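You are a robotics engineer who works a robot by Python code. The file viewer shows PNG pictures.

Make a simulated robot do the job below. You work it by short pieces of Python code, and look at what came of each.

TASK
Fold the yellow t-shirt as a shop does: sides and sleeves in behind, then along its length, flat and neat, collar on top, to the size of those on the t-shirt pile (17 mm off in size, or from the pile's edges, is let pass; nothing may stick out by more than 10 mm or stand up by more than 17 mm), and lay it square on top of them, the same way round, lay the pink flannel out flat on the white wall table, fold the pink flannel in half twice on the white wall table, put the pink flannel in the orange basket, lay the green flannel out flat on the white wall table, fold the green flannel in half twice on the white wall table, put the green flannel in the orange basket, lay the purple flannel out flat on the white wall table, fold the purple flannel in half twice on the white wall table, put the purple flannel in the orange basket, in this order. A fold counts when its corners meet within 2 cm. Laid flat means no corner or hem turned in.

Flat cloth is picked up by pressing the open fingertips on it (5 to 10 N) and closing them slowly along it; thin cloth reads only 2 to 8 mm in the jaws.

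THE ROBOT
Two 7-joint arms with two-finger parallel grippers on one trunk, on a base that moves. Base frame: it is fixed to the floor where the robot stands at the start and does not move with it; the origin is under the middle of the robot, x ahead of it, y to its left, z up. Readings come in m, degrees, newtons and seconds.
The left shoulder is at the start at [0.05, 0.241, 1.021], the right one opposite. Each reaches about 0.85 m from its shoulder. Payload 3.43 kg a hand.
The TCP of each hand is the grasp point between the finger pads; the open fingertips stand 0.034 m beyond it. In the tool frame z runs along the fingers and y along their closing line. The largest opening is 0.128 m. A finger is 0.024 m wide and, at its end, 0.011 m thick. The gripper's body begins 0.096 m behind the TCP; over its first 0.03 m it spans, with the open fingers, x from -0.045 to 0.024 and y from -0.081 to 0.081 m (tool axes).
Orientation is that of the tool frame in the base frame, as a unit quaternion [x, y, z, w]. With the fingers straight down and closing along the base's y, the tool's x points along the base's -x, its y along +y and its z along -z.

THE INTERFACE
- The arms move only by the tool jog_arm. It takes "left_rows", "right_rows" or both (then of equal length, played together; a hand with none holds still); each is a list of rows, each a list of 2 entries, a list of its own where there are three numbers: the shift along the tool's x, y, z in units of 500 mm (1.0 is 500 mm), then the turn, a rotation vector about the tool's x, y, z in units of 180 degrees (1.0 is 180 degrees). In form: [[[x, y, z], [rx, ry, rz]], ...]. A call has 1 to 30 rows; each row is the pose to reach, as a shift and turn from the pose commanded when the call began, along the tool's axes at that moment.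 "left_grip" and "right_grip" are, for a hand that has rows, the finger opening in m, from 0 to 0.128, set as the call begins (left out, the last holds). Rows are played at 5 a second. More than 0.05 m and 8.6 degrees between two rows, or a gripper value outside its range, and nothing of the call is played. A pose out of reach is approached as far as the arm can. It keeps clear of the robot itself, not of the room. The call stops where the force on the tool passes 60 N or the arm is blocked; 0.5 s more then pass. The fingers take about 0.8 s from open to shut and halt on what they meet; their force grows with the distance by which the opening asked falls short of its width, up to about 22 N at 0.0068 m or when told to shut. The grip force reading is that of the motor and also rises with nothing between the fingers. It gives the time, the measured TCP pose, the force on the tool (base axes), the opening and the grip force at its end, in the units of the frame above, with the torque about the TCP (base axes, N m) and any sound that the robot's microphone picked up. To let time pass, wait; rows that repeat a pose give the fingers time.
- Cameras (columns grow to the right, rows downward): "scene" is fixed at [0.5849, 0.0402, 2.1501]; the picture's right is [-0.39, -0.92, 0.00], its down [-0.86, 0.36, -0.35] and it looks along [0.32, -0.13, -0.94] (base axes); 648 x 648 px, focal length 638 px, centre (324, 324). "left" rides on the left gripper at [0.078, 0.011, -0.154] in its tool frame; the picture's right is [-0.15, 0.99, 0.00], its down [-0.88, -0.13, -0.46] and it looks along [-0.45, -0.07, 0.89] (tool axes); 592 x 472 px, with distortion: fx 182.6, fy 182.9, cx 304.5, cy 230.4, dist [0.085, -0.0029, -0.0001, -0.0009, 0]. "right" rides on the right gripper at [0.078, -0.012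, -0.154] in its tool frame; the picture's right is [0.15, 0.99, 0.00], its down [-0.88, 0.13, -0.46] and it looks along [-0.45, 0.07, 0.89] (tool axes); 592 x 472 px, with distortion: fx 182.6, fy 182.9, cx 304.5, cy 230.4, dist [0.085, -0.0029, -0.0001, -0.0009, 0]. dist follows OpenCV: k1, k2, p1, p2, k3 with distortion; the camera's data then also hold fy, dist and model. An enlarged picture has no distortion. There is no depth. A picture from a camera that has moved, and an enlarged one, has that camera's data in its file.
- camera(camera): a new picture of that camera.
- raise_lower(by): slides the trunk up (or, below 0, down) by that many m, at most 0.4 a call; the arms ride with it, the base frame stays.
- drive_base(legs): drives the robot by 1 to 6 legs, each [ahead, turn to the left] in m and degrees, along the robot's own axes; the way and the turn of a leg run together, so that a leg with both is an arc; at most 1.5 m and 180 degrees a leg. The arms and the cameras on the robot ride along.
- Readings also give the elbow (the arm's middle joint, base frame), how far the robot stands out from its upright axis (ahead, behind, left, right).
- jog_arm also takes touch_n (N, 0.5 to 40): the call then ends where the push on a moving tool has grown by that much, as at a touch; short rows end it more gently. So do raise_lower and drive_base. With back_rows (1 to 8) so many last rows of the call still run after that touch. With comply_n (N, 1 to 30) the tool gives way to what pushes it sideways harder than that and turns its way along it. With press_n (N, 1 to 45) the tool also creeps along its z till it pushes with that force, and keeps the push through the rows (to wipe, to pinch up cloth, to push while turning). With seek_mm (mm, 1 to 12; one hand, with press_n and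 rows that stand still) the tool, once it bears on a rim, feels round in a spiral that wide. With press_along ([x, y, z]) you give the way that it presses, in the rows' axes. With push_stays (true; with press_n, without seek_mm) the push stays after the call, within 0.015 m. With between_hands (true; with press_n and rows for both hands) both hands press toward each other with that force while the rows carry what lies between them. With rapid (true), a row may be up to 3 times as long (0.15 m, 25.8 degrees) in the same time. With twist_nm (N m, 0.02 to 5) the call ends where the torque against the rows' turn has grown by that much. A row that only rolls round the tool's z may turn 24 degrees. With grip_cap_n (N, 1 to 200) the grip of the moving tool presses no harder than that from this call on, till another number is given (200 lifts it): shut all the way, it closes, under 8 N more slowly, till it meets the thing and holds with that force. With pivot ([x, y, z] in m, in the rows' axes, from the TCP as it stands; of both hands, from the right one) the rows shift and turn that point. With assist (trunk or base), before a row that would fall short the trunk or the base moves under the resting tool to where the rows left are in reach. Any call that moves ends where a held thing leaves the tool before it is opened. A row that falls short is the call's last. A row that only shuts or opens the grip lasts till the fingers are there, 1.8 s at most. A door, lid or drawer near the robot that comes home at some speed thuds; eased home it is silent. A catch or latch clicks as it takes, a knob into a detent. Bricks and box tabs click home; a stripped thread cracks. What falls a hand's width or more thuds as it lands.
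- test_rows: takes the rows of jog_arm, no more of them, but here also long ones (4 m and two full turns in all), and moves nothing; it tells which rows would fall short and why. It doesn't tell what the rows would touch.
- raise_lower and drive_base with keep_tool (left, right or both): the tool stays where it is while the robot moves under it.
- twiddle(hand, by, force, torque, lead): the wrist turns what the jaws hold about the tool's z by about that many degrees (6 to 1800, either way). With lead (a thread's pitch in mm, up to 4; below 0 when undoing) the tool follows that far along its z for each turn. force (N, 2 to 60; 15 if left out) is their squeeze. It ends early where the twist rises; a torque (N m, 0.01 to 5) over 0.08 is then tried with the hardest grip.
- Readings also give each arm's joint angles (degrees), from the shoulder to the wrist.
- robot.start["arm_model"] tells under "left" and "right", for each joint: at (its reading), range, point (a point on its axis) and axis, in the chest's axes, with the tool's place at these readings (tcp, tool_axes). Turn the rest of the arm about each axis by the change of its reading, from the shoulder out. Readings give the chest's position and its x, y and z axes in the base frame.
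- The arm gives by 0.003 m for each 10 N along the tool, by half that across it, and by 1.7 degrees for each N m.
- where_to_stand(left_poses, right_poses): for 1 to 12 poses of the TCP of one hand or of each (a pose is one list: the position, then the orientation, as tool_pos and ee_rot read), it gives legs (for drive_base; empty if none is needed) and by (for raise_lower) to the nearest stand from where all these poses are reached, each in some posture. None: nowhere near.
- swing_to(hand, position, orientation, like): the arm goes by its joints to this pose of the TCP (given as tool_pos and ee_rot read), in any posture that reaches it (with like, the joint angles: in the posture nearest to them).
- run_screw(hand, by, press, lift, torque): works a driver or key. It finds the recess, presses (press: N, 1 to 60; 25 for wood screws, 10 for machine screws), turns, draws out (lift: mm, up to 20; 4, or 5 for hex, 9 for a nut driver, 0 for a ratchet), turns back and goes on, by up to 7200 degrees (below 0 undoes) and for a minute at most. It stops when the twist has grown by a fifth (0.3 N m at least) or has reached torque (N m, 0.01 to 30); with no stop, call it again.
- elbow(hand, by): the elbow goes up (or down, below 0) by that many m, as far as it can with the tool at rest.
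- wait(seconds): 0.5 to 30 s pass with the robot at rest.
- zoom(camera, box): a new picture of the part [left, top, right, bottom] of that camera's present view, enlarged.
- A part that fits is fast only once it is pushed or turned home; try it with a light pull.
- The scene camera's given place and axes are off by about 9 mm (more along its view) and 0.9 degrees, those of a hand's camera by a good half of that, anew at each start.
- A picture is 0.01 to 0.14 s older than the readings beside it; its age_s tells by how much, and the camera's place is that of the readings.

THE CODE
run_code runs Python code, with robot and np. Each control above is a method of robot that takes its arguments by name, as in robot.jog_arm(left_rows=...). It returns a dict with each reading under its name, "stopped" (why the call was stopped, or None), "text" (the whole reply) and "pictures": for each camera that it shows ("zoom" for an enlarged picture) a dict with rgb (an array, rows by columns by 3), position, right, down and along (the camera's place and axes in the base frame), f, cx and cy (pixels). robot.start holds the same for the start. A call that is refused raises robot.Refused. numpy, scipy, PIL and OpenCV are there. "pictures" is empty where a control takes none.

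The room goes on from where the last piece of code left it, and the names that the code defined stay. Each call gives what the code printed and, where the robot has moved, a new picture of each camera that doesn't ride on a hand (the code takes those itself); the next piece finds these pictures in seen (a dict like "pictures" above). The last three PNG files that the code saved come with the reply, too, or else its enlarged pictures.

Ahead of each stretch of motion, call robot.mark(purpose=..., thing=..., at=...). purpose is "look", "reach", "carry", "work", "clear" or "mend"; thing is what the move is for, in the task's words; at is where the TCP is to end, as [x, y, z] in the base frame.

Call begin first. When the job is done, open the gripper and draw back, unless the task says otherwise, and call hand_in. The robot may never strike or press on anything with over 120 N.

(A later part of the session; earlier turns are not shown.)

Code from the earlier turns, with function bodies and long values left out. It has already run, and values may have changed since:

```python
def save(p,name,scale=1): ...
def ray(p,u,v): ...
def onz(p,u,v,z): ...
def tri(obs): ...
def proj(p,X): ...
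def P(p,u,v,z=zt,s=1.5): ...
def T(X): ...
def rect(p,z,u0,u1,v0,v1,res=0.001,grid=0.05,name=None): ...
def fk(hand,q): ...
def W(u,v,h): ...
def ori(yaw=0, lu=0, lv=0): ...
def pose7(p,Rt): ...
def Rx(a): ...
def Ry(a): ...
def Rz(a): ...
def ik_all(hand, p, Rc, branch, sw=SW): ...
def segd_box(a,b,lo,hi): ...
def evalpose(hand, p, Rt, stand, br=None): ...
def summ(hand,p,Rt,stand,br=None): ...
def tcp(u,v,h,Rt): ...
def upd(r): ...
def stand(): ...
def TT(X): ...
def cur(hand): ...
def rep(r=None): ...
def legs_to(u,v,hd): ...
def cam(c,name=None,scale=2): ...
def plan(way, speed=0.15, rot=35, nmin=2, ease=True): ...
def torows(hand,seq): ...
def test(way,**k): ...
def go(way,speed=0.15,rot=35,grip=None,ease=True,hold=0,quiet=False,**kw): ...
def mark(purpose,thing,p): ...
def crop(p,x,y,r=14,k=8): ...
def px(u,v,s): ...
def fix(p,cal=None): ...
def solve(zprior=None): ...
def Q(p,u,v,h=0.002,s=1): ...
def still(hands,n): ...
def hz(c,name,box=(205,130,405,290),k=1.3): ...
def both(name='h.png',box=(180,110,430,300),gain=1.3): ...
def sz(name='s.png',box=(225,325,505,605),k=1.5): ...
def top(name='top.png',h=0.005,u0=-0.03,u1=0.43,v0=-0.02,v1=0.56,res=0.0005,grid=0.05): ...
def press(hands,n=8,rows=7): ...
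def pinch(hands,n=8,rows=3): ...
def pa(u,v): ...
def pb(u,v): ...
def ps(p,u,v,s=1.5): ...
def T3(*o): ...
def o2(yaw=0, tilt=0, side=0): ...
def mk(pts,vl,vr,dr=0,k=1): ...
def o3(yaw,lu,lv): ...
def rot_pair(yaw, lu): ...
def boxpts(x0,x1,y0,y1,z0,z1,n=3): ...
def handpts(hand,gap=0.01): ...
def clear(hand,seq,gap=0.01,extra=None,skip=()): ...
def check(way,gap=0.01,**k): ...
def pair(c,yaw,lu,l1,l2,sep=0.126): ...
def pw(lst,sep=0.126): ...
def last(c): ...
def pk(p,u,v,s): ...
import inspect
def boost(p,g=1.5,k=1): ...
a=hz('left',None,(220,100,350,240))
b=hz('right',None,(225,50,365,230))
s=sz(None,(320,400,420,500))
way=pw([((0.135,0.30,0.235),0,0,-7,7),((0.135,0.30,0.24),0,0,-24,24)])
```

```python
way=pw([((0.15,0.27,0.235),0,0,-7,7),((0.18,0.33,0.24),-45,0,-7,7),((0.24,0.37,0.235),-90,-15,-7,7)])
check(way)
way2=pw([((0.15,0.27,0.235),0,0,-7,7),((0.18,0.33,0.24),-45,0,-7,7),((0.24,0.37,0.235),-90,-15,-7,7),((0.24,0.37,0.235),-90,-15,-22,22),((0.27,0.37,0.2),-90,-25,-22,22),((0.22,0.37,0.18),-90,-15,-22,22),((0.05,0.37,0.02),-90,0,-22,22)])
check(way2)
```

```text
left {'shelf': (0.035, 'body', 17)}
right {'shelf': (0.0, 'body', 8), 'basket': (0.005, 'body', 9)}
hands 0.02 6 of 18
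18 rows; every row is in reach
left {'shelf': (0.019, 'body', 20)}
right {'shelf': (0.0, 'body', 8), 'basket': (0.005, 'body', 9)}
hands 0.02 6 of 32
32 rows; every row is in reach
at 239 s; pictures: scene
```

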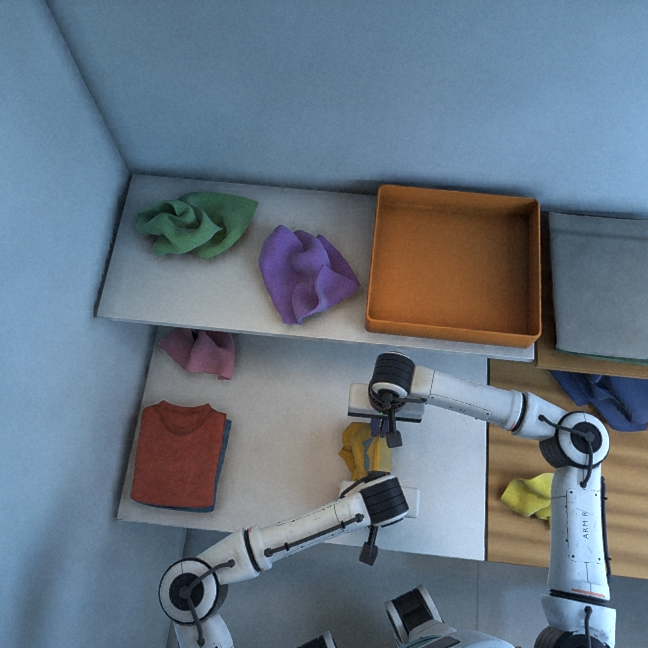

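```python
way=pw([((0.135,0.26,0.225),0,0,-7,7),((0.13,0.28,0.24),-22,0,-7,7),((0.135,0.31,0.24),-45,-2,-7,7),((0.155,0.34,0.24),-68,-6,-7,7),((0.2,0.37,0.235),-90,-12,-7,7)])
if check(way):
    mark('mend','yellow t-shirt',(0.2,0.37,0.235))
    r=go(way,speed=0.12,rot=35,hold=3)
a=hz('left',None,(220,100,380,260));b=hz('right',None,(215,50,375,250))
boost(a,1.6,1.4).save('a.png');boost(b,1.4,1.4).save('b.png')
s=sz(None,(240,360,400,520));boost(s,1.3,1.3).save('s.png')
a0,b0,s0=a,b,s
```

```text
left {}
right {'shelf': (0.04, 'body', 7), 'basket': (0.044, 'wrist', 0)}
hands 0.022 4 of 18
18 rows; every row is in reach
stopped: None t 243.3 {'left_mean force': [1.7, 2.32, 1.88], 'right_mean force': [-0.69, 1.8, 0.35], "left joints allow a turn about the tool's z of": [100.0, -240.0], "right joints allow a turn about the tool's z of": [160.0, -170.0], 'stops so far': 1}
stand [-0.302  0.142 30.3    1.143] out [0.63, 0.28, 0.34, 0.44]
left tip [0.2004 0.4325 0.2353] z [ 0.21 -0.12 -0.97] x [ 0.02  0.99 -0.11] gap 0.0047 gf 22.5 F [0.6 3.1 2.1] el [-0.13  0.56  0.42] q [ 95   9 -75  61  88 -92 -68]
right tip [0.2006 0.3069 0.2349] z [ 0.21  0.12 -0.97] x [-0.02  0.99  0.12] gap 0.0047 gf 21.7 F [0.7 0.6 0.6] el [ 0.16 -0.02  0.45] q [104  30 -88  96 -90  92   6]
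at 244 s; pictures: scene, a.png, b.png, s.png
```

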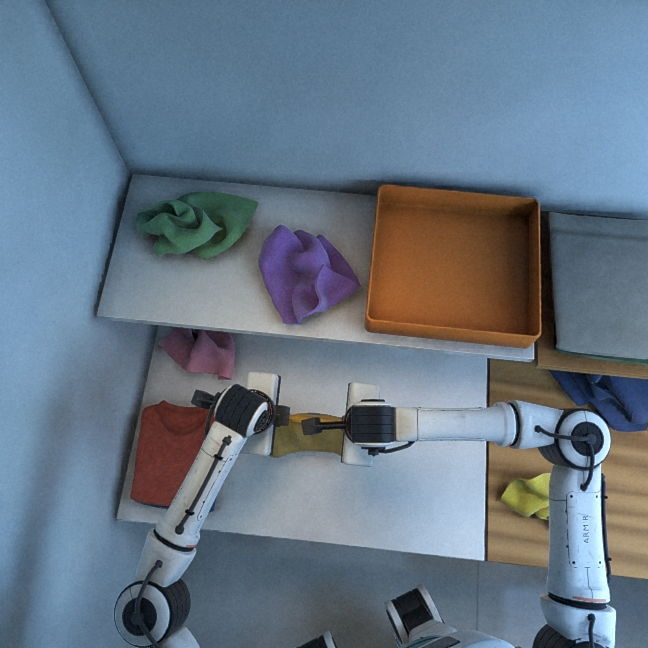

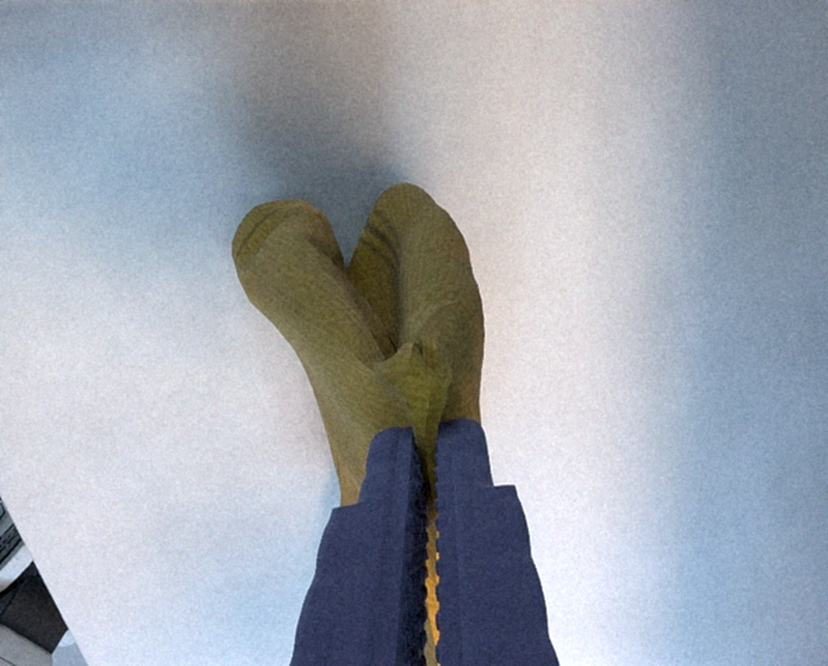

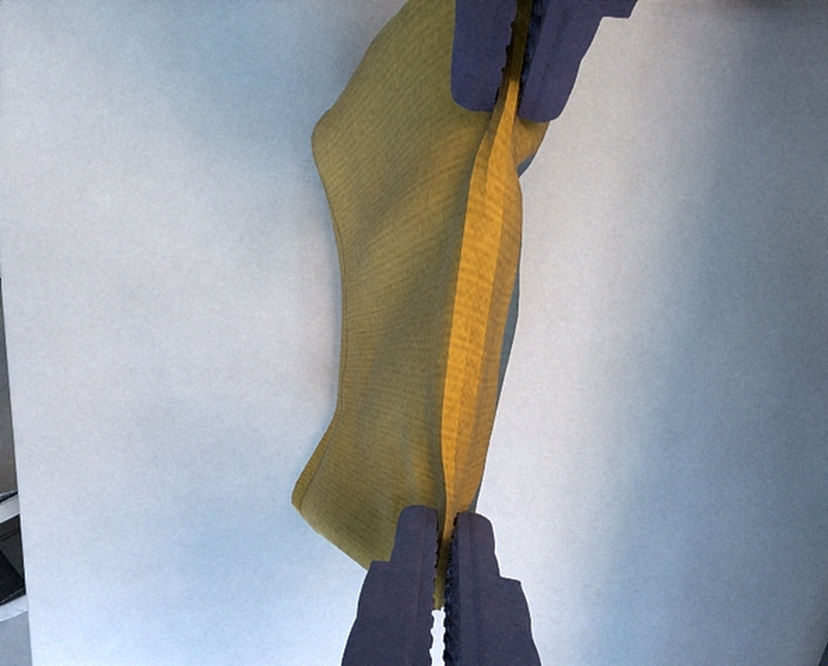

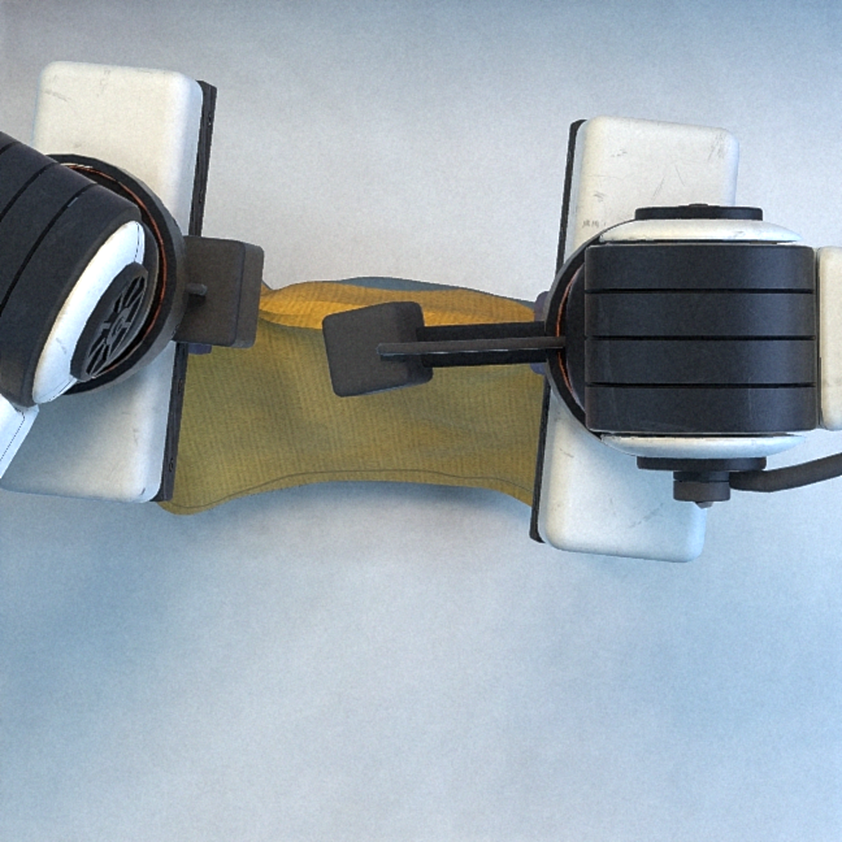

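```python
for xy in [(285,200),(405,183)]: print('L0',xy,np.round(Q(a0,*xy,0.058,1.4),3))
for xy in [(313,140),(293,500)]: print('R0',xy,np.round(Q(b0,*xy,0.058,1.4),3))
way=pw([((0.2,0.37,0.235),-90,-12,-25,25)])
if check(way):
    r=go(way,speed=0.1,rot=25,hold=4)
a=hz('left',None,(220,100,380,260));b=hz('right',None,(215,30,375,250))
boost(a,1.6,1.4).save('a.png');boost(b,1.4,1.4).save('b.png')
s=sz(None,(240,360,400,520));boost(s,1.3,1.3).save('s.png')
```

```text
L0 (285, 200) [0.182 0.474 0.058]
L0 (405, 183) [0.232 0.472 0.058]
R0 (313, 140) [0.155 0.449 0.058]
R0 (293, 500) [0.157 0.277 0.058]
left {}
right {}
hands 0.036 0 of 5
5 rows; every row is in reach
stopped: None t 246.2 {'left_mean force': [2.66, 1.4, 2.1], 'right_mean force': [-0.52, 2.64, 0.27], "left joints allow a turn about the tool's z of": [90.0, -250.0], "right joints allow a turn about the tool's z of": [170.0, -170.0], 'stops so far': 1}
stand [-0.302  0.142 30.3    1.143] out [0.66, 0.28, 0.36, 0.51]
left tip [0.1994 0.4328 0.2348] z [ 0.19 -0.42 -0.89] x [ 0.09  0.91 -0.41] gap 0.0047 gf 21.8 F [2. 2. 2.] el [-0.14  0.57  0.39] q [ 89  12 -67  53  98 -92 -81]
right tip [0.2002 0.3073 0.2342] z [ 0.19  0.42 -0.89] x [-0.09  0.91  0.41] gap 0.0047 gf 22.1 F [-1.9  2.   0.4] el [ 0.16 -0.1   0.42] q [ 98  45 -84 110 -94  76   4]
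at 247 s; pictures: scene, a.png, b.png, s.png
```

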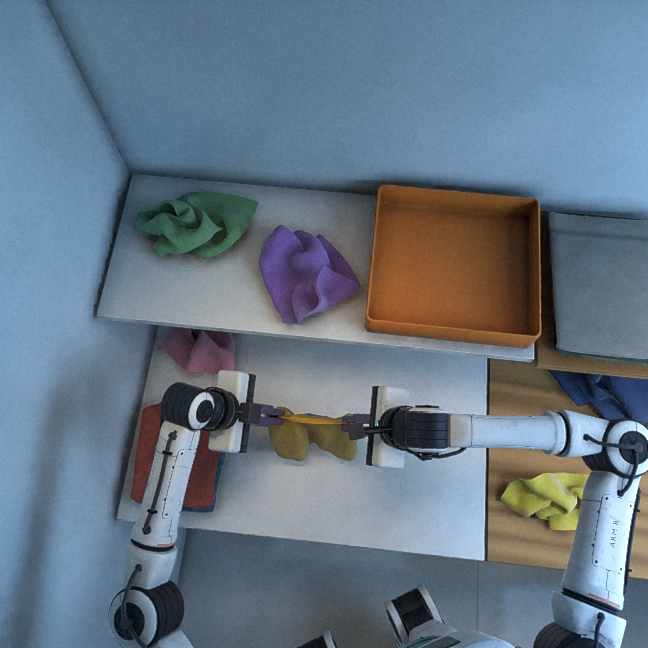

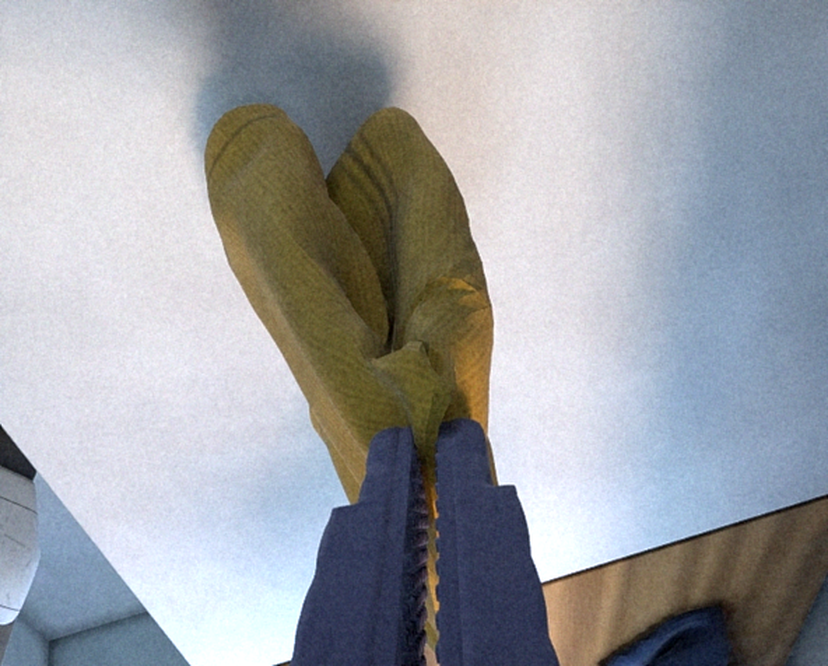

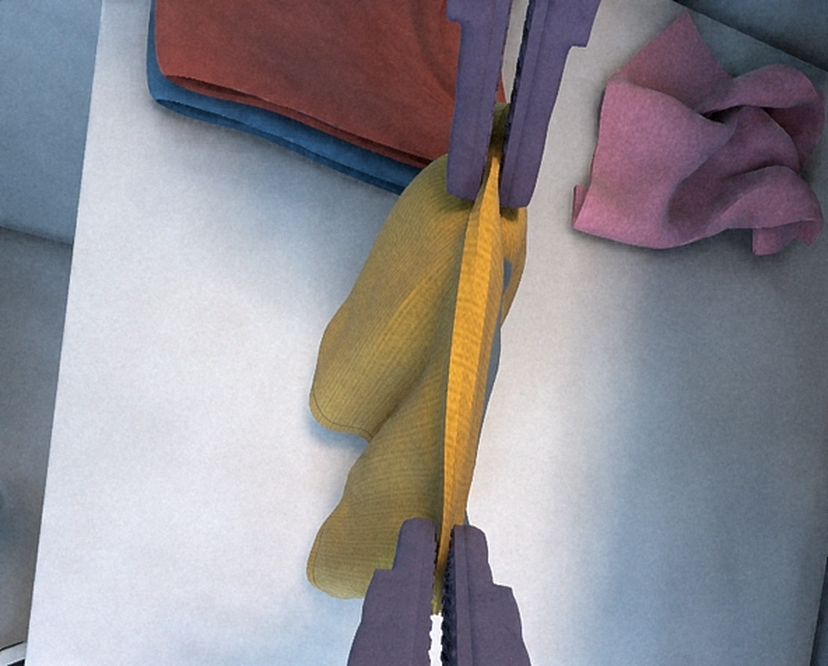

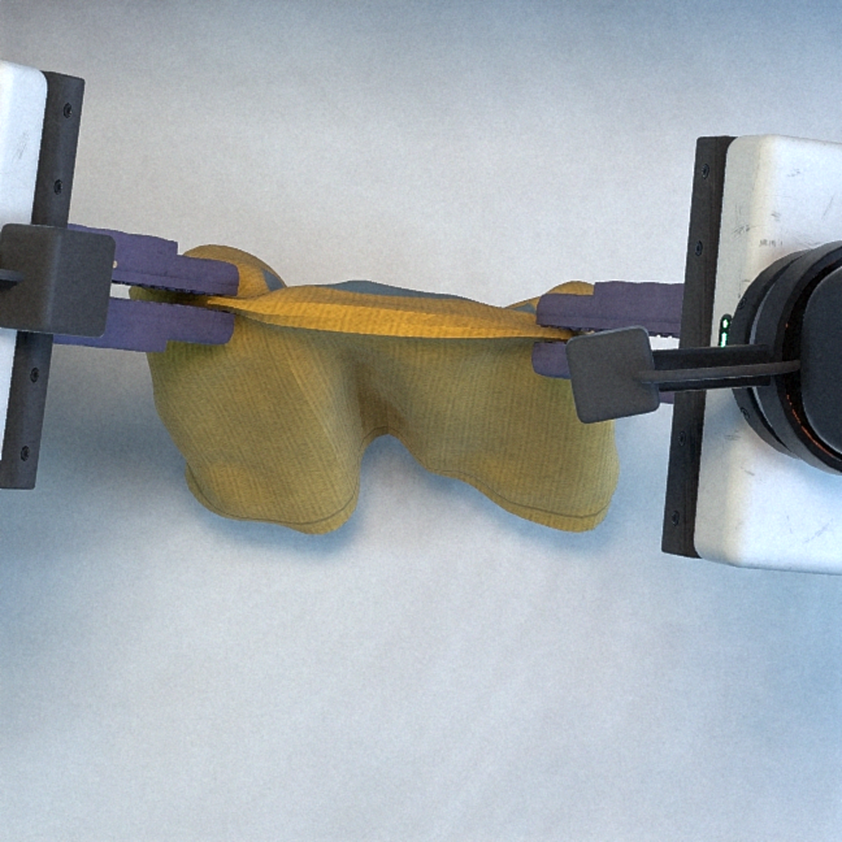

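```python
s['who']='scene'
for xy in [(187,478),(612,500),(380,432),(320,533),(585,530)]: print('S',xy,np.round(Q(s,*xy,0.055,1.3),3))
for xy in [(255,103),(392,107)]: print('L',xy,np.round(Q(a,*xy,0.055,1.4),3))
print('ridge ends', np.round(Q(s,130,293,0.245,1.3),3))
a1,b1,s1=a,b,s
```

```text
S (187, 478) [0.168 0.45  0.055]
S (612, 500) [0.177 0.281 0.055]
S (380, 432) [0.194 0.376 0.055]
S (320, 533) [0.152 0.395 0.055]
S (585, 530) [0.164 0.291 0.055]
L (255, 103) [0.182 0.458 0.055]
L (392, 107) [0.232 0.444 0.055]
ridge ends [0.197 0.46  0.245]
at 247 s; pictures: none, as the robot has not moved
```

```python
way=pw([((0.235,0.37,0.222),-90,-15,-10,10),((0.24,0.37,0.202),-90,-15,-7,7),((0.205,0.37,0.196),-90,-10,-7,7),((0.2,0.37,0.155),-90,-8,-7,7)])
if check(way):
    mark('mend','yellow t-shirt',(0.085,0.37,0.035))
    r=go(way,speed=[0.08,0.05,0.05,0.06],rot=25)
a=hz('left',None,(220,100,380,260));b=hz('right',None,(215,50,375,250))
boost(a,1.6,1.4).save('a.png');boost(b,1.4,1.4).save('b.png')
s=sz(None,(240,360,400,520));boost(s,1.3,1.3).save('s.png')
```

```text
left {'shelf': (0.032, 'body', 3)}
right {'shelf': (0.031, 'body', 3)}
hands 0.025 7 of 8
8 rows; every row is in reach
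stopped: None t 250.2 {"left joints allow a turn about the tool's z of": [100.0, -240.0], "right joints allow a turn about the tool's z of": [170.0, -170.0], 'stops so far': 1}
stand [-0.302  0.142 30.3    1.147] out [0.64, 0.28, 0.33, 0.45]
left tip [0.2008 0.4324 0.1548] z [ 0.14 -0.12 -0.98] x [ 0.02  0.99 -0.12] gap 0.0047 gf 21.6 F [0.  3.  4.4] el [-0.12  0.55  0.38] q [ 87   7 -78  58  85 -89 -70]
right tip [0.1999 0.307  0.156 ] z [ 0.14  0.12 -0.98] x [-0.02  0.99  0.12] gap 0.0047 gf 22.0 F [-0.7  0.3  0.7] el [ 0.17 -0.03  0.42] q [ 96  32 -92  97 -94  84   5]
at 251 s; pictures: scene, a.png, b.png, s.png
```

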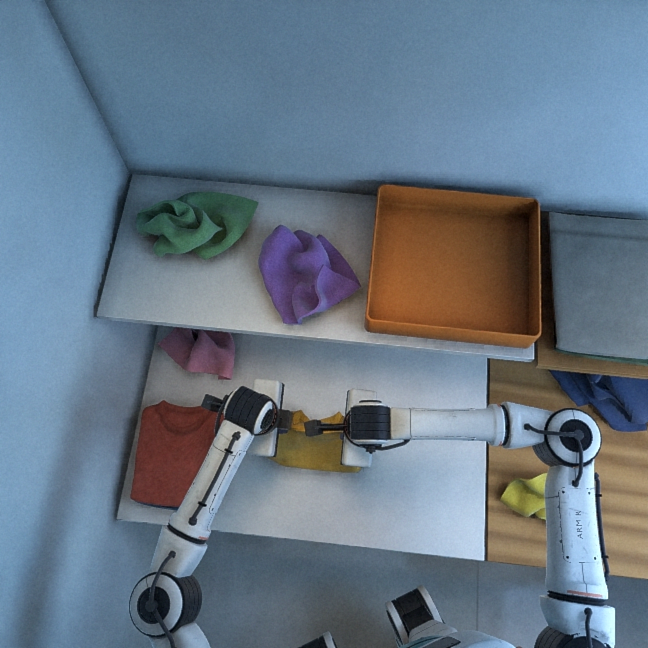

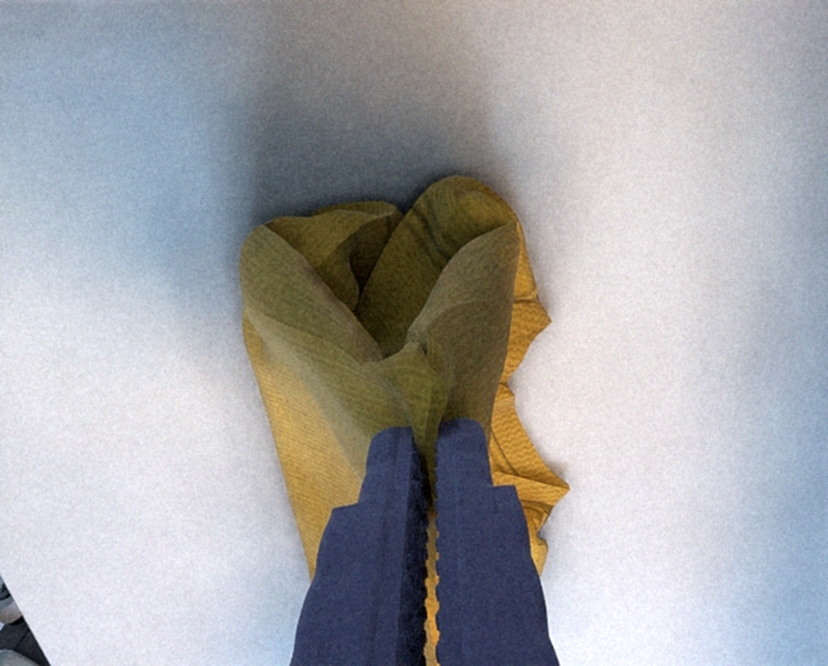

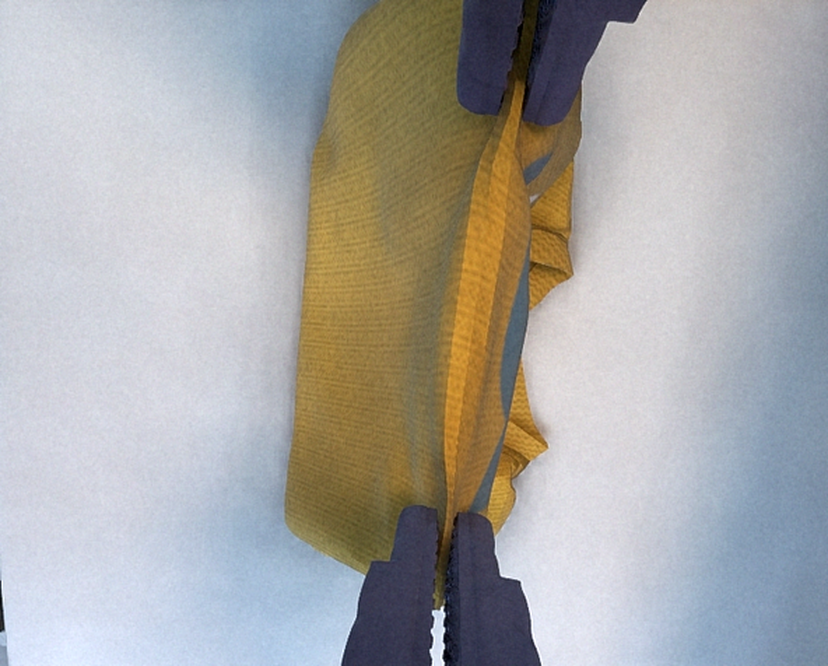

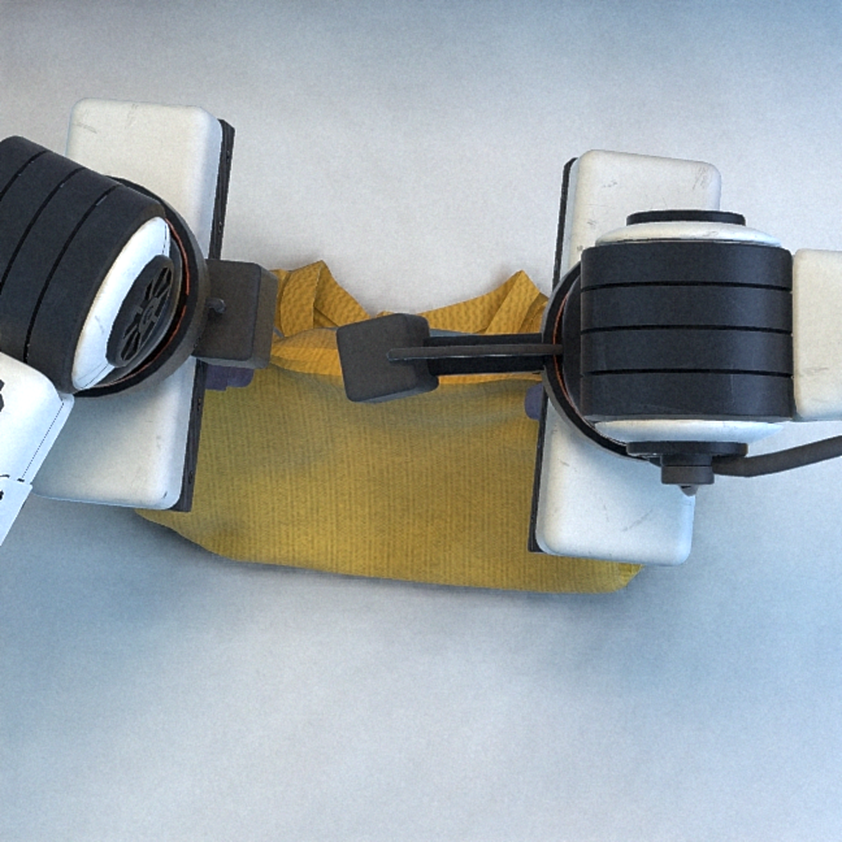

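```python
s['who']='scene'
for xy in [(320,260),(522,270)]: print('S tips',xy,np.round(Q(s,*xy,0.005,1.3),3))
for xy in [(550,320),(568,488),(400,207),(455,177),(520,220),(250,235)]: print('L',xy,np.round(Q(a,*xy,0.006,1.4),3))
```

```text
S tips (320, 260) [0.273 0.411 0.005]
S tips (522, 270) [0.277 0.326 0.005]
L (550, 320) [0.271 0.412 0.006]
L (568, 488) [0.275 0.327 0.006]
L (400, 207) [0.214 0.468 0.006]
L (455, 177) [0.237 0.475 0.006]
L (520, 220) [0.261 0.455 0.006]
L (250, 235) [0.155 0.467 0.006]
at 251 s; pictures: none, as the robot has not moved
```

```python
way=pw([((0.168,0.37,0.115),-90,-4,-7,7),((0.125,0.37,0.072),-90,0,-7,7),((0.086,0.37,0.036),-90,0,-7,7)])
if check(way):
    r=go(way,speed=0.08,quiet=True)
    mark('mend','yellow t-shirt',(0.14,0.37,0.09))
    r=go(pw([((0.08,0.37,0.037),-90,0,-7,7)]),speed=0.02,grip={'left':0.04,'right':0.04},hold=2,quiet=True)
    r=go({'left':[((0.085,0.44,0.075),ori(-90,0,12)),((0.15,0.45,0.1),ori(-90,0,15))],'right':[((0.085,0.30,0.075),ori(-90,0,-12)),((0.15,0.29,0.1),ori(-90,0,-15))]},speed=0.12)
a=hz('left',None,(200,80,460,300));b=hz('right',None,(200,30,460,260))
boost(a,1.5,1.4).save('a.png');boost(b,1.4,1.4).save('b.png')
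p,_=top('top.png',0.01,-0.03,0.36,0.18,0.58)
```

```text
left {}
right {}
hands 0.025 0 of 8
8 rows; every row is in reach
stopped: None t 257.0 {"left joints allow a turn about the tool's z of": [90.0, -250.0], "right joints allow a turn about the tool's z of": [160.0, -180.0], 'stops so far': 1}
stand [-0.302  0.142 30.3    1.143] out [0.64, 0.28, 0.36, 0.49]
left tip [0.1492 0.4492 0.1007] z [-0.   -0.25 -0.97] x [ 0.01  0.97 -0.25] gap 0.0396 gf 0.1 F [0.5 4.1 3.6] el [-0.14  0.57  0.34] q [ 82  13 -78  59  92 -90 -75]
right tip [0.1498 0.2901 0.1005] z [ 0.    0.25 -0.97] x [-0.    0.97  0.25] gap 0.0394 gf 0.0 F [-1.4  0.7 -0.5] el [ 0.17 -0.08  0.38] q [ 88  41 -92 108 -95  73   8]
at 257 s; pictures: scene, a.png, b.png, top.png
```

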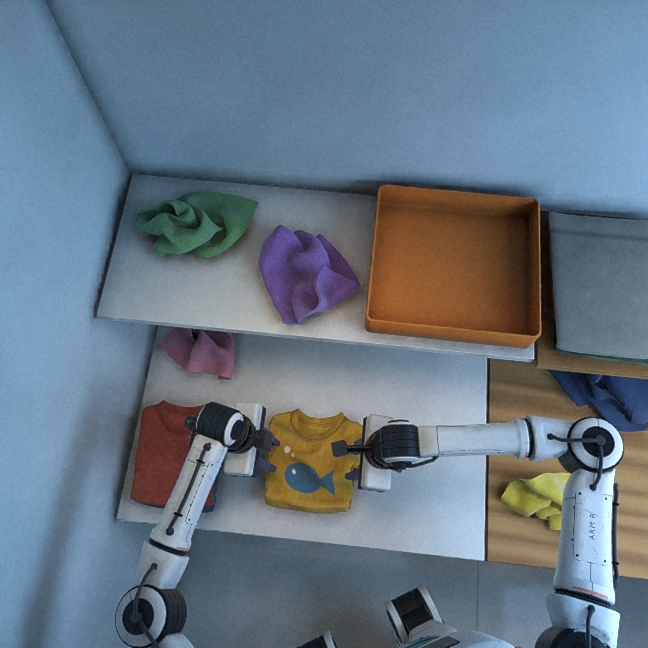

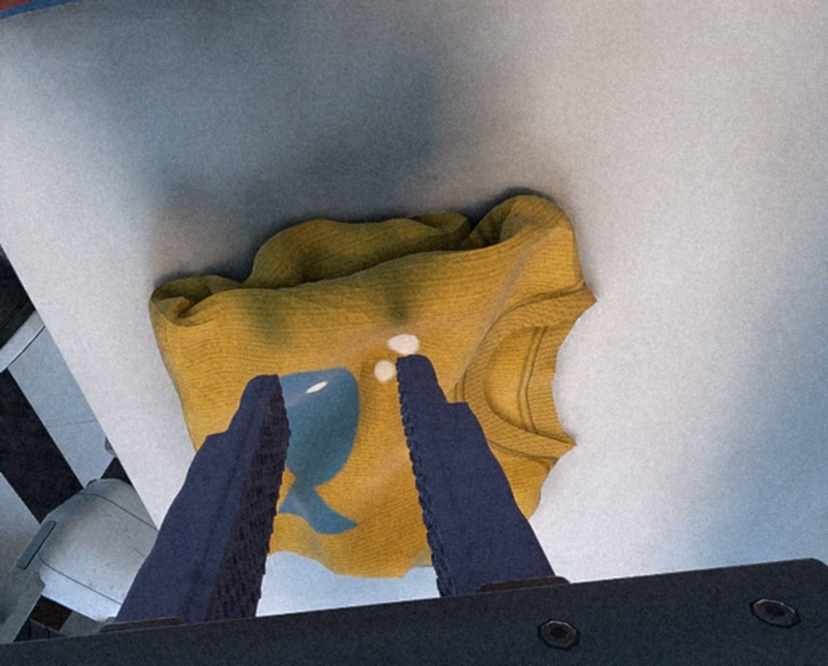

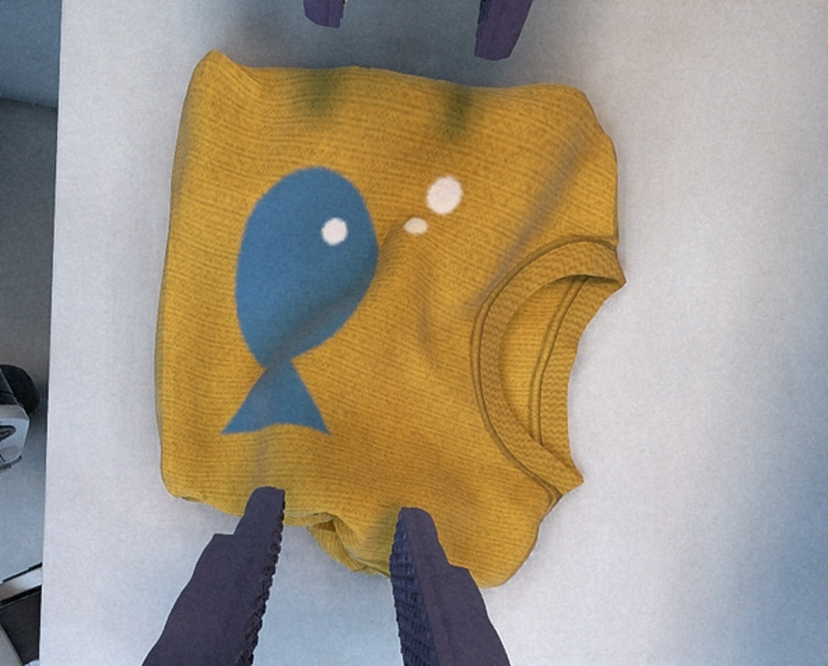

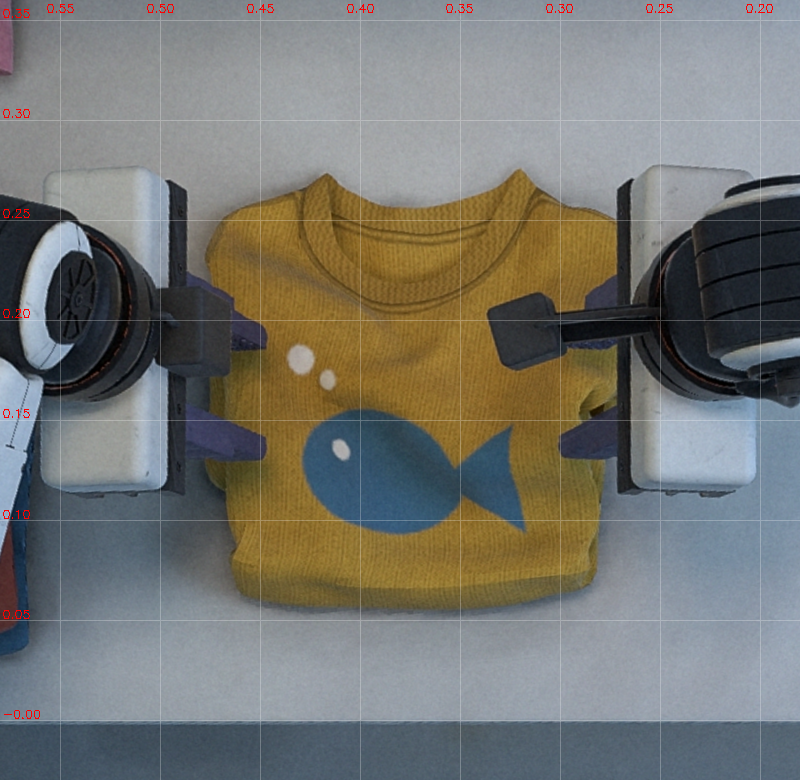

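```python
for xy in [(470,222),(450,212),(530,197),(575,225),(585,280)]: print('L',xy,np.round(Q(a,*xy,0.008,1.4),3))
for xy in [(500,585),(530,565),(545,520),(618,150),(617,235)]: print('R',xy,np.round(Q(b,*xy,0.008,1.4),3))
RL=ori(-90,0,4);RR=ori(-90,0,-4)
way={'left':[((0.225,0.447,0.055),RL),((0.243,0.446,0.016),RL)],'right':[((0.225,0.29,0.055),RR),((0.242,0.29,0.016),RR)]}
if check(way,gap=0.042):
    mark('mend','yellow t-shirt',(0.243,0.37,0.008))
    r=go(way,speed=0.12,grip={'left':0.042,'right':0.042})
    a,b=both('h.png',box=(200,120,420,300))
```

```text
L (470, 222) [0.211 0.468 0.008]
L (450, 212) [0.202 0.473 0.008]
L (530, 197) [0.236 0.474 0.008]
L (575, 225) [0.257 0.459 0.008]
L (585, 280) [0.265 0.432 0.008]
R (500, 585) [0.243 0.261 0.008]
R (530, 565) [0.257 0.274 0.008]
R (545, 520) [0.26  0.299 0.008]
R (618, 150) [0.255 0.47  0.008]
R (617, 235) [0.264 0.436 0.008]
left {'shelf': (0.034, 'wrist', 5)}
right {'shelf': (0.035, 'wrist', 5)}
hands 0.035 6 of 7
7 rows; left hand would fall short: row 5, 6, 7 (row 5: the arm is stretched; short by 0.023 m and 1.0 degrees; no clear posture reaches the last pose from here; it does with the base 0.1 m ahead and 0.0 to the left; it does with the tool turned by [8.0, -29.0, 2.0] degrees about the base axes; with assist the robot looks for a place from which the rows are in reach)
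at 257 s; pictures: scene
```

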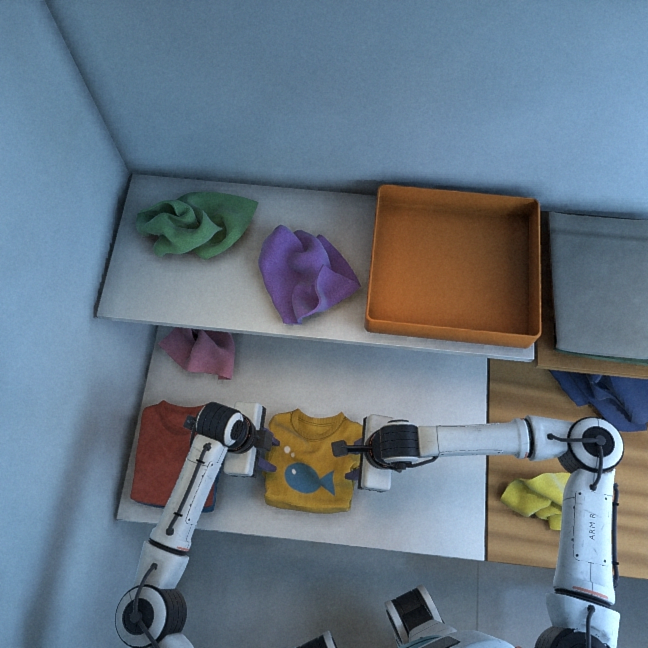

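```python
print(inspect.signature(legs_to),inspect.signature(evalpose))
for hd in (18,21,24):
    st=(-0.302,0.142,hd,1.144)
    print('== hd',hd)
    for nm,hand,p,Rt in [('pinchL','left',(0.243,0.446,0.005),ori(-90,0,4)),('pinchR','right',(0.242,0.29,0.005),ori(-90,0,-4)),
        ('hiL','left',(0.035,0.08,0.45),ori(0,-20,0)),('hiR','right',(0.19,0.08,0.45),ori(0,-8,0)),
        ('endL','left',(0.035,0.47,0.02),ori(0,-12,-10)),('endR','right',(0.19,0.47,0.02),ori(0,-8,-20))]:
        print(nm,summ(hand,tcp(*p,Rt),Rt,st))
```

```text
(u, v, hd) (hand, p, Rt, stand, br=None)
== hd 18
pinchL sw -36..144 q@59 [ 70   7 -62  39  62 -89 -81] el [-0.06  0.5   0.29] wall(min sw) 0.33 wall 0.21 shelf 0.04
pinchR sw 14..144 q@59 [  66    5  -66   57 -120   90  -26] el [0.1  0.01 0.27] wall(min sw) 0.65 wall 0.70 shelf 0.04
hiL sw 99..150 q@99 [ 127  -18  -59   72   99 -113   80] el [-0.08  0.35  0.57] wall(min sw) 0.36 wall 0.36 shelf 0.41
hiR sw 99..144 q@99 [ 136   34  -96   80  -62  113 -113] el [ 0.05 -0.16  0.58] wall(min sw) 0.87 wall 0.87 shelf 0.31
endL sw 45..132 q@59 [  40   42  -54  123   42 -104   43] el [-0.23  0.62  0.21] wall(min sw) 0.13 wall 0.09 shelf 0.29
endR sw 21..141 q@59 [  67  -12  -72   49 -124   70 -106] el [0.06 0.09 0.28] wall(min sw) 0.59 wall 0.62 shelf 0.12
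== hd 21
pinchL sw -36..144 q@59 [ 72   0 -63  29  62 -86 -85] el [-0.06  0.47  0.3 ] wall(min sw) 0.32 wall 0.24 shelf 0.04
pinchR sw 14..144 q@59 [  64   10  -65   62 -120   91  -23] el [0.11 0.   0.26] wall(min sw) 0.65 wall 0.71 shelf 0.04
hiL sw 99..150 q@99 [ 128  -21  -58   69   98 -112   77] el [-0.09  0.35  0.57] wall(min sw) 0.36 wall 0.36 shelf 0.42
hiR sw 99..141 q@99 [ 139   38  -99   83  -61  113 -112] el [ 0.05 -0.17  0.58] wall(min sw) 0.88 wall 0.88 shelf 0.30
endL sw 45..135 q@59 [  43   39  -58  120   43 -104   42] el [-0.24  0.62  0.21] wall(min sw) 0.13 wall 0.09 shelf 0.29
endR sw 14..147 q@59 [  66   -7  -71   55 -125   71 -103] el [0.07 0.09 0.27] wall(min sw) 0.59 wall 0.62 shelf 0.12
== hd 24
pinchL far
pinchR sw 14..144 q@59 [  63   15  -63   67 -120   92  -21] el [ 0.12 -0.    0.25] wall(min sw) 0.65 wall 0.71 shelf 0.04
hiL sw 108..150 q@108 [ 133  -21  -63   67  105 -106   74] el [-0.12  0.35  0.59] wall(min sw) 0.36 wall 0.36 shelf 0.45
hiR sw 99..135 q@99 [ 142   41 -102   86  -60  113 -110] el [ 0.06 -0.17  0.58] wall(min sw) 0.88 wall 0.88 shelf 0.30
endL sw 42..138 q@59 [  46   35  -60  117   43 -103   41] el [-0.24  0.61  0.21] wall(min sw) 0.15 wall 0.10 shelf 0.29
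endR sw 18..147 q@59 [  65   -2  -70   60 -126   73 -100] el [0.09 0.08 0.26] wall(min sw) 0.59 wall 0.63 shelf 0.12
at 257 s; pictures: none, as the robot has not moved
```

```python
mark('mend','yellow t-shirt',(0.243,0.37,0.008))
r=upd(robot.drive_base(legs=[[0,-12]],keep_tool='both'));rep(r)
way={'left':[((0.225,0.447,0.055),RL),((0.243,0.446,0.018),RL)],'right':[((0.225,0.29,0.055),RR),((0.242,0.29,0.018),RR)]}
if check(way,gap=0.042):
    r=go(way,speed=0.12,grip={'left':0.042,'right':0.042})
    a,b=both('h.png',box=(200,120,420,300))
```

```text
stopped: None t 259.7 {'stops so far': 1}
stand [-0.304  0.142 18.3    1.143] out [0.61, 0.28, 0.47, 0.4]
left tip [0.1479 0.4516 0.1002] z [ 0.01 -0.25 -0.97] x [ 0.    0.97 -0.25] gap 0.0396 gf 0.0 F [1.4 3.  1.7] el [-0.13  0.62  0.34] q [ 79  35 -77  79  93 -88 -66]
right tip [0.1491 0.2926 0.1006] z [ 0.01  0.25 -0.97] x [-0.    0.97  0.25] gap 0.0394 gf 0.1 F [-1.1  1.4  0.1] el [ 0.13 -0.08  0.38] q [ 88  24 -92  96 -93  73   1]
left {'shelf': (0.034, 'wrist', 5)}
right {'shelf': (0.035, 'wrist', 5)}
hands 0.035 6 of 7
7 rows; every row is in reach
stopped: None t 261.8 {"left joints allow a turn about the tool's z of": [90.0, -250.0], "right joints allow a turn about the tool's z of": [190.0, -150.0], 'stops so far': 1}
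stand [-0.304  0.142 18.3    1.143] out [0.69, 0.28, 0.33, 0.34]
left tip [0.2428 0.4462 0.018 ] z [-0.   -0.07 -1.  ] x [-0.    1.   -0.07] gap 0.0427 gf 0.2 F [0.4 4.  3.8] el [-0.05  0.51  0.32] q [ 78   8 -82  38  82 -83 -78]
right tip [0.2422 0.2901 0.018 ] z [-0.    0.08 -1.  ] x [-0.    1.    0.08] gap 0.0425 gf 0.0 F [-1.6  1.8  0.2] el [0.12 0.   0.34] q [ 82   9 -96  59 -91  76 -21]
at 262 s; pictures: scene, h.png
```

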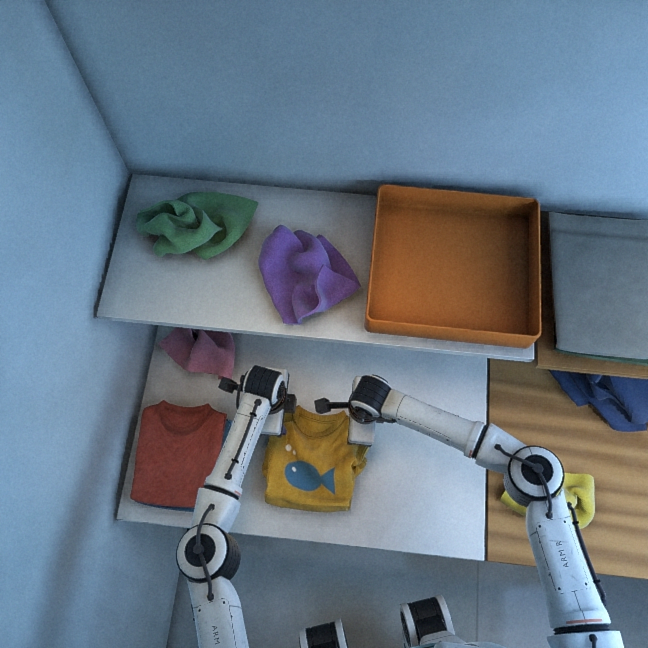

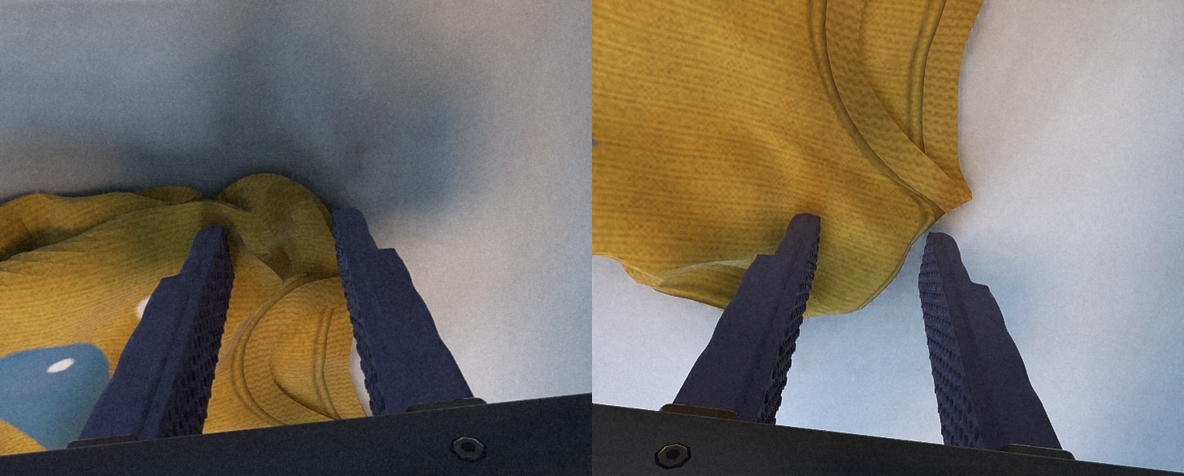

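```python
r=press(['left','right'],8,7)
r=pinch(['left','right'],8,4)
a,b=both('h.png',box=(200,120,420,300))
```

```text
stopped: None t 263.4 {'left_mean force': [2.6, 2.11, 4.26], 'right_mean force': [0.3, 1.79, 2.44], "left joints allow a turn about the tool's z of": [90.0, -250.0], "right joints allow a turn about the tool's z of": [190.0, -150.0], 'stops so far': 1}
stand [-0.304  0.142 18.3    1.143] out [0.69, 0.28, 0.33, 0.33]
left tip [0.2421 0.4455 0.012 ] z [-0.   -0.07 -1.  ] x [-0.    1.   -0.07] gap 0.0416 gf 0.0 F [2.3 3.6 6.3] el [-0.05  0.5   0.32] q [ 77   8 -82  38  81 -83 -79]
right tip [0.2425 0.2911 0.0078] z [-0.    0.07 -1.  ] x [-0.    1.    0.07] gap 0.0414 gf 0.0 F [0.2 2.4 5.2] el [0.12 0.01 0.34] q [ 81   8 -96  58 -92  75 -22]
stopped: None t 269.4 {'left_mean force': [2.52, 2.68, 7.73], 'right_mean force': [-1.5, 3.19, 8.11], "left joints allow a turn about the tool's z of": [90.0, -250.0], "right joints allow a turn about the tool's z of": [190.0, -150.0], 'stops so far': 1}
stand [-0.304  0.142 18.3    1.143] out [0.69, 0.28, 0.32, 0.33]
left tip [0.2424 0.4448 0.0097] z [-0.   -0.07 -1.  ] x [ 0.    1.   -0.07] gap 0.0059 gf 4.2 F [0.4 2.8 7.4] el [-0.05  0.5   0.32] q [ 77   7 -82  37  81 -83 -80]
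right tip [0.241  0.2915 0.0067] z [ 0.    0.07 -1.  ] x [-0.    1.    0.07] gap 0.0056 gf 4.0 F [-3.5  2.2  8.7] el [0.12 0.   0.34] q [ 81   8 -97  58 -92  75 -21]
at 270 s; pictures: scene, h.png
```

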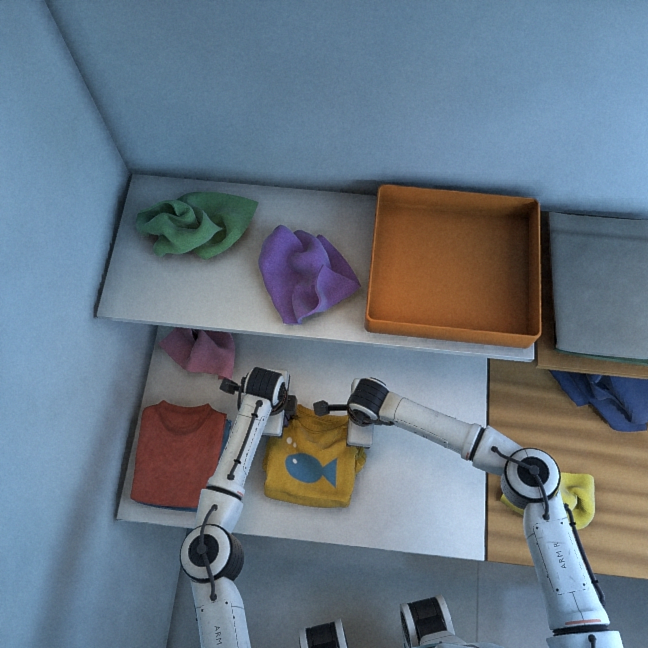

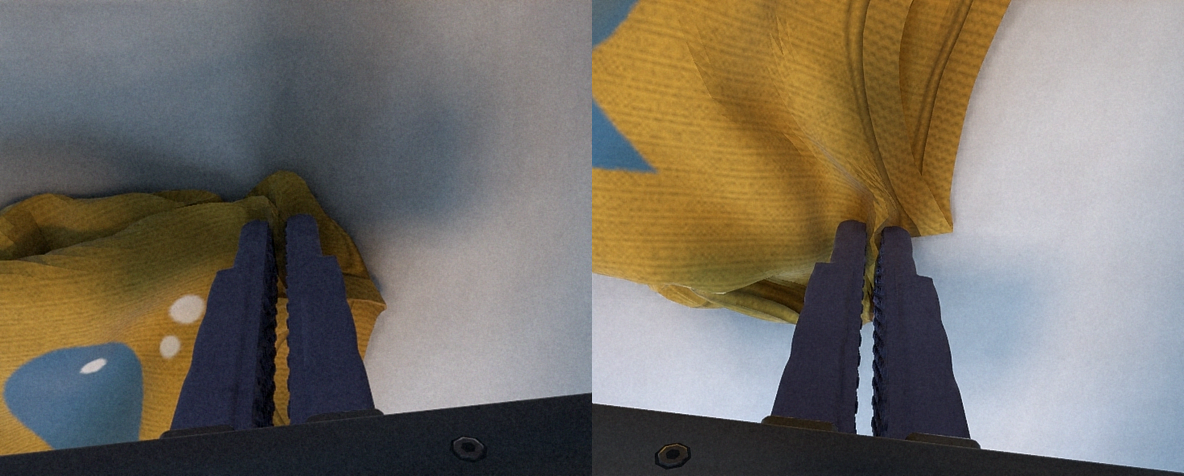

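```python
SEP=0.153
way=pw([((0.232,0.368,0.05),-90,0,-4,4),((0.19,0.368,0.13),-90,-3,-4,4),((0.14,0.365,0.22),-90,-6,-4,4)],sep=SEP)
if check(way):
    mark('mend','yellow t-shirt',(0.11,0.07,0.44))
    r=go(way,speed=0.13)
a,b=both('h.png',box=(150,40,460,300))
s=sz('s.png',(240,360,420,540),1.3)
```

```text
left {'shelf': (0.036, 'wrist', 0)}
right {'shelf': (0.038, 'wrist', 1)}
hands 0.032 3 of 10
10 rows; every row is in reach
stopped: None t 272.5 {"left joints allow a turn about the tool's z of": [120.0, -220.0], "right joints allow a turn about the tool's z of": [170.0, -170.0], 'stops so far': 1}
stand [-0.304  0.142 18.3    1.142] out [0.57, 0.28, 0.47, 0.36]
left tip [0.1399 0.4418 0.2165] z [ 0.11 -0.07 -0.99] x [ 0.01  1.   -0.07] gap 0.0052 gf 3.2 F [1.8 3.5 1.3] el [-0.13  0.62  0.39] q [  90   34  -72   90   90 -100  -52]
right tip [0.1414 0.2884 0.2154] z [ 0.1   0.07 -0.99] x [-0.01  1.    0.07] gap 0.0049 gf 2.4 F [0.8 0.1 1.4] el [ 0.12 -0.03  0.45] q [102  14 -87  90 -84  92   5]
at 274 s; pictures: scene, h.png, s.png
```

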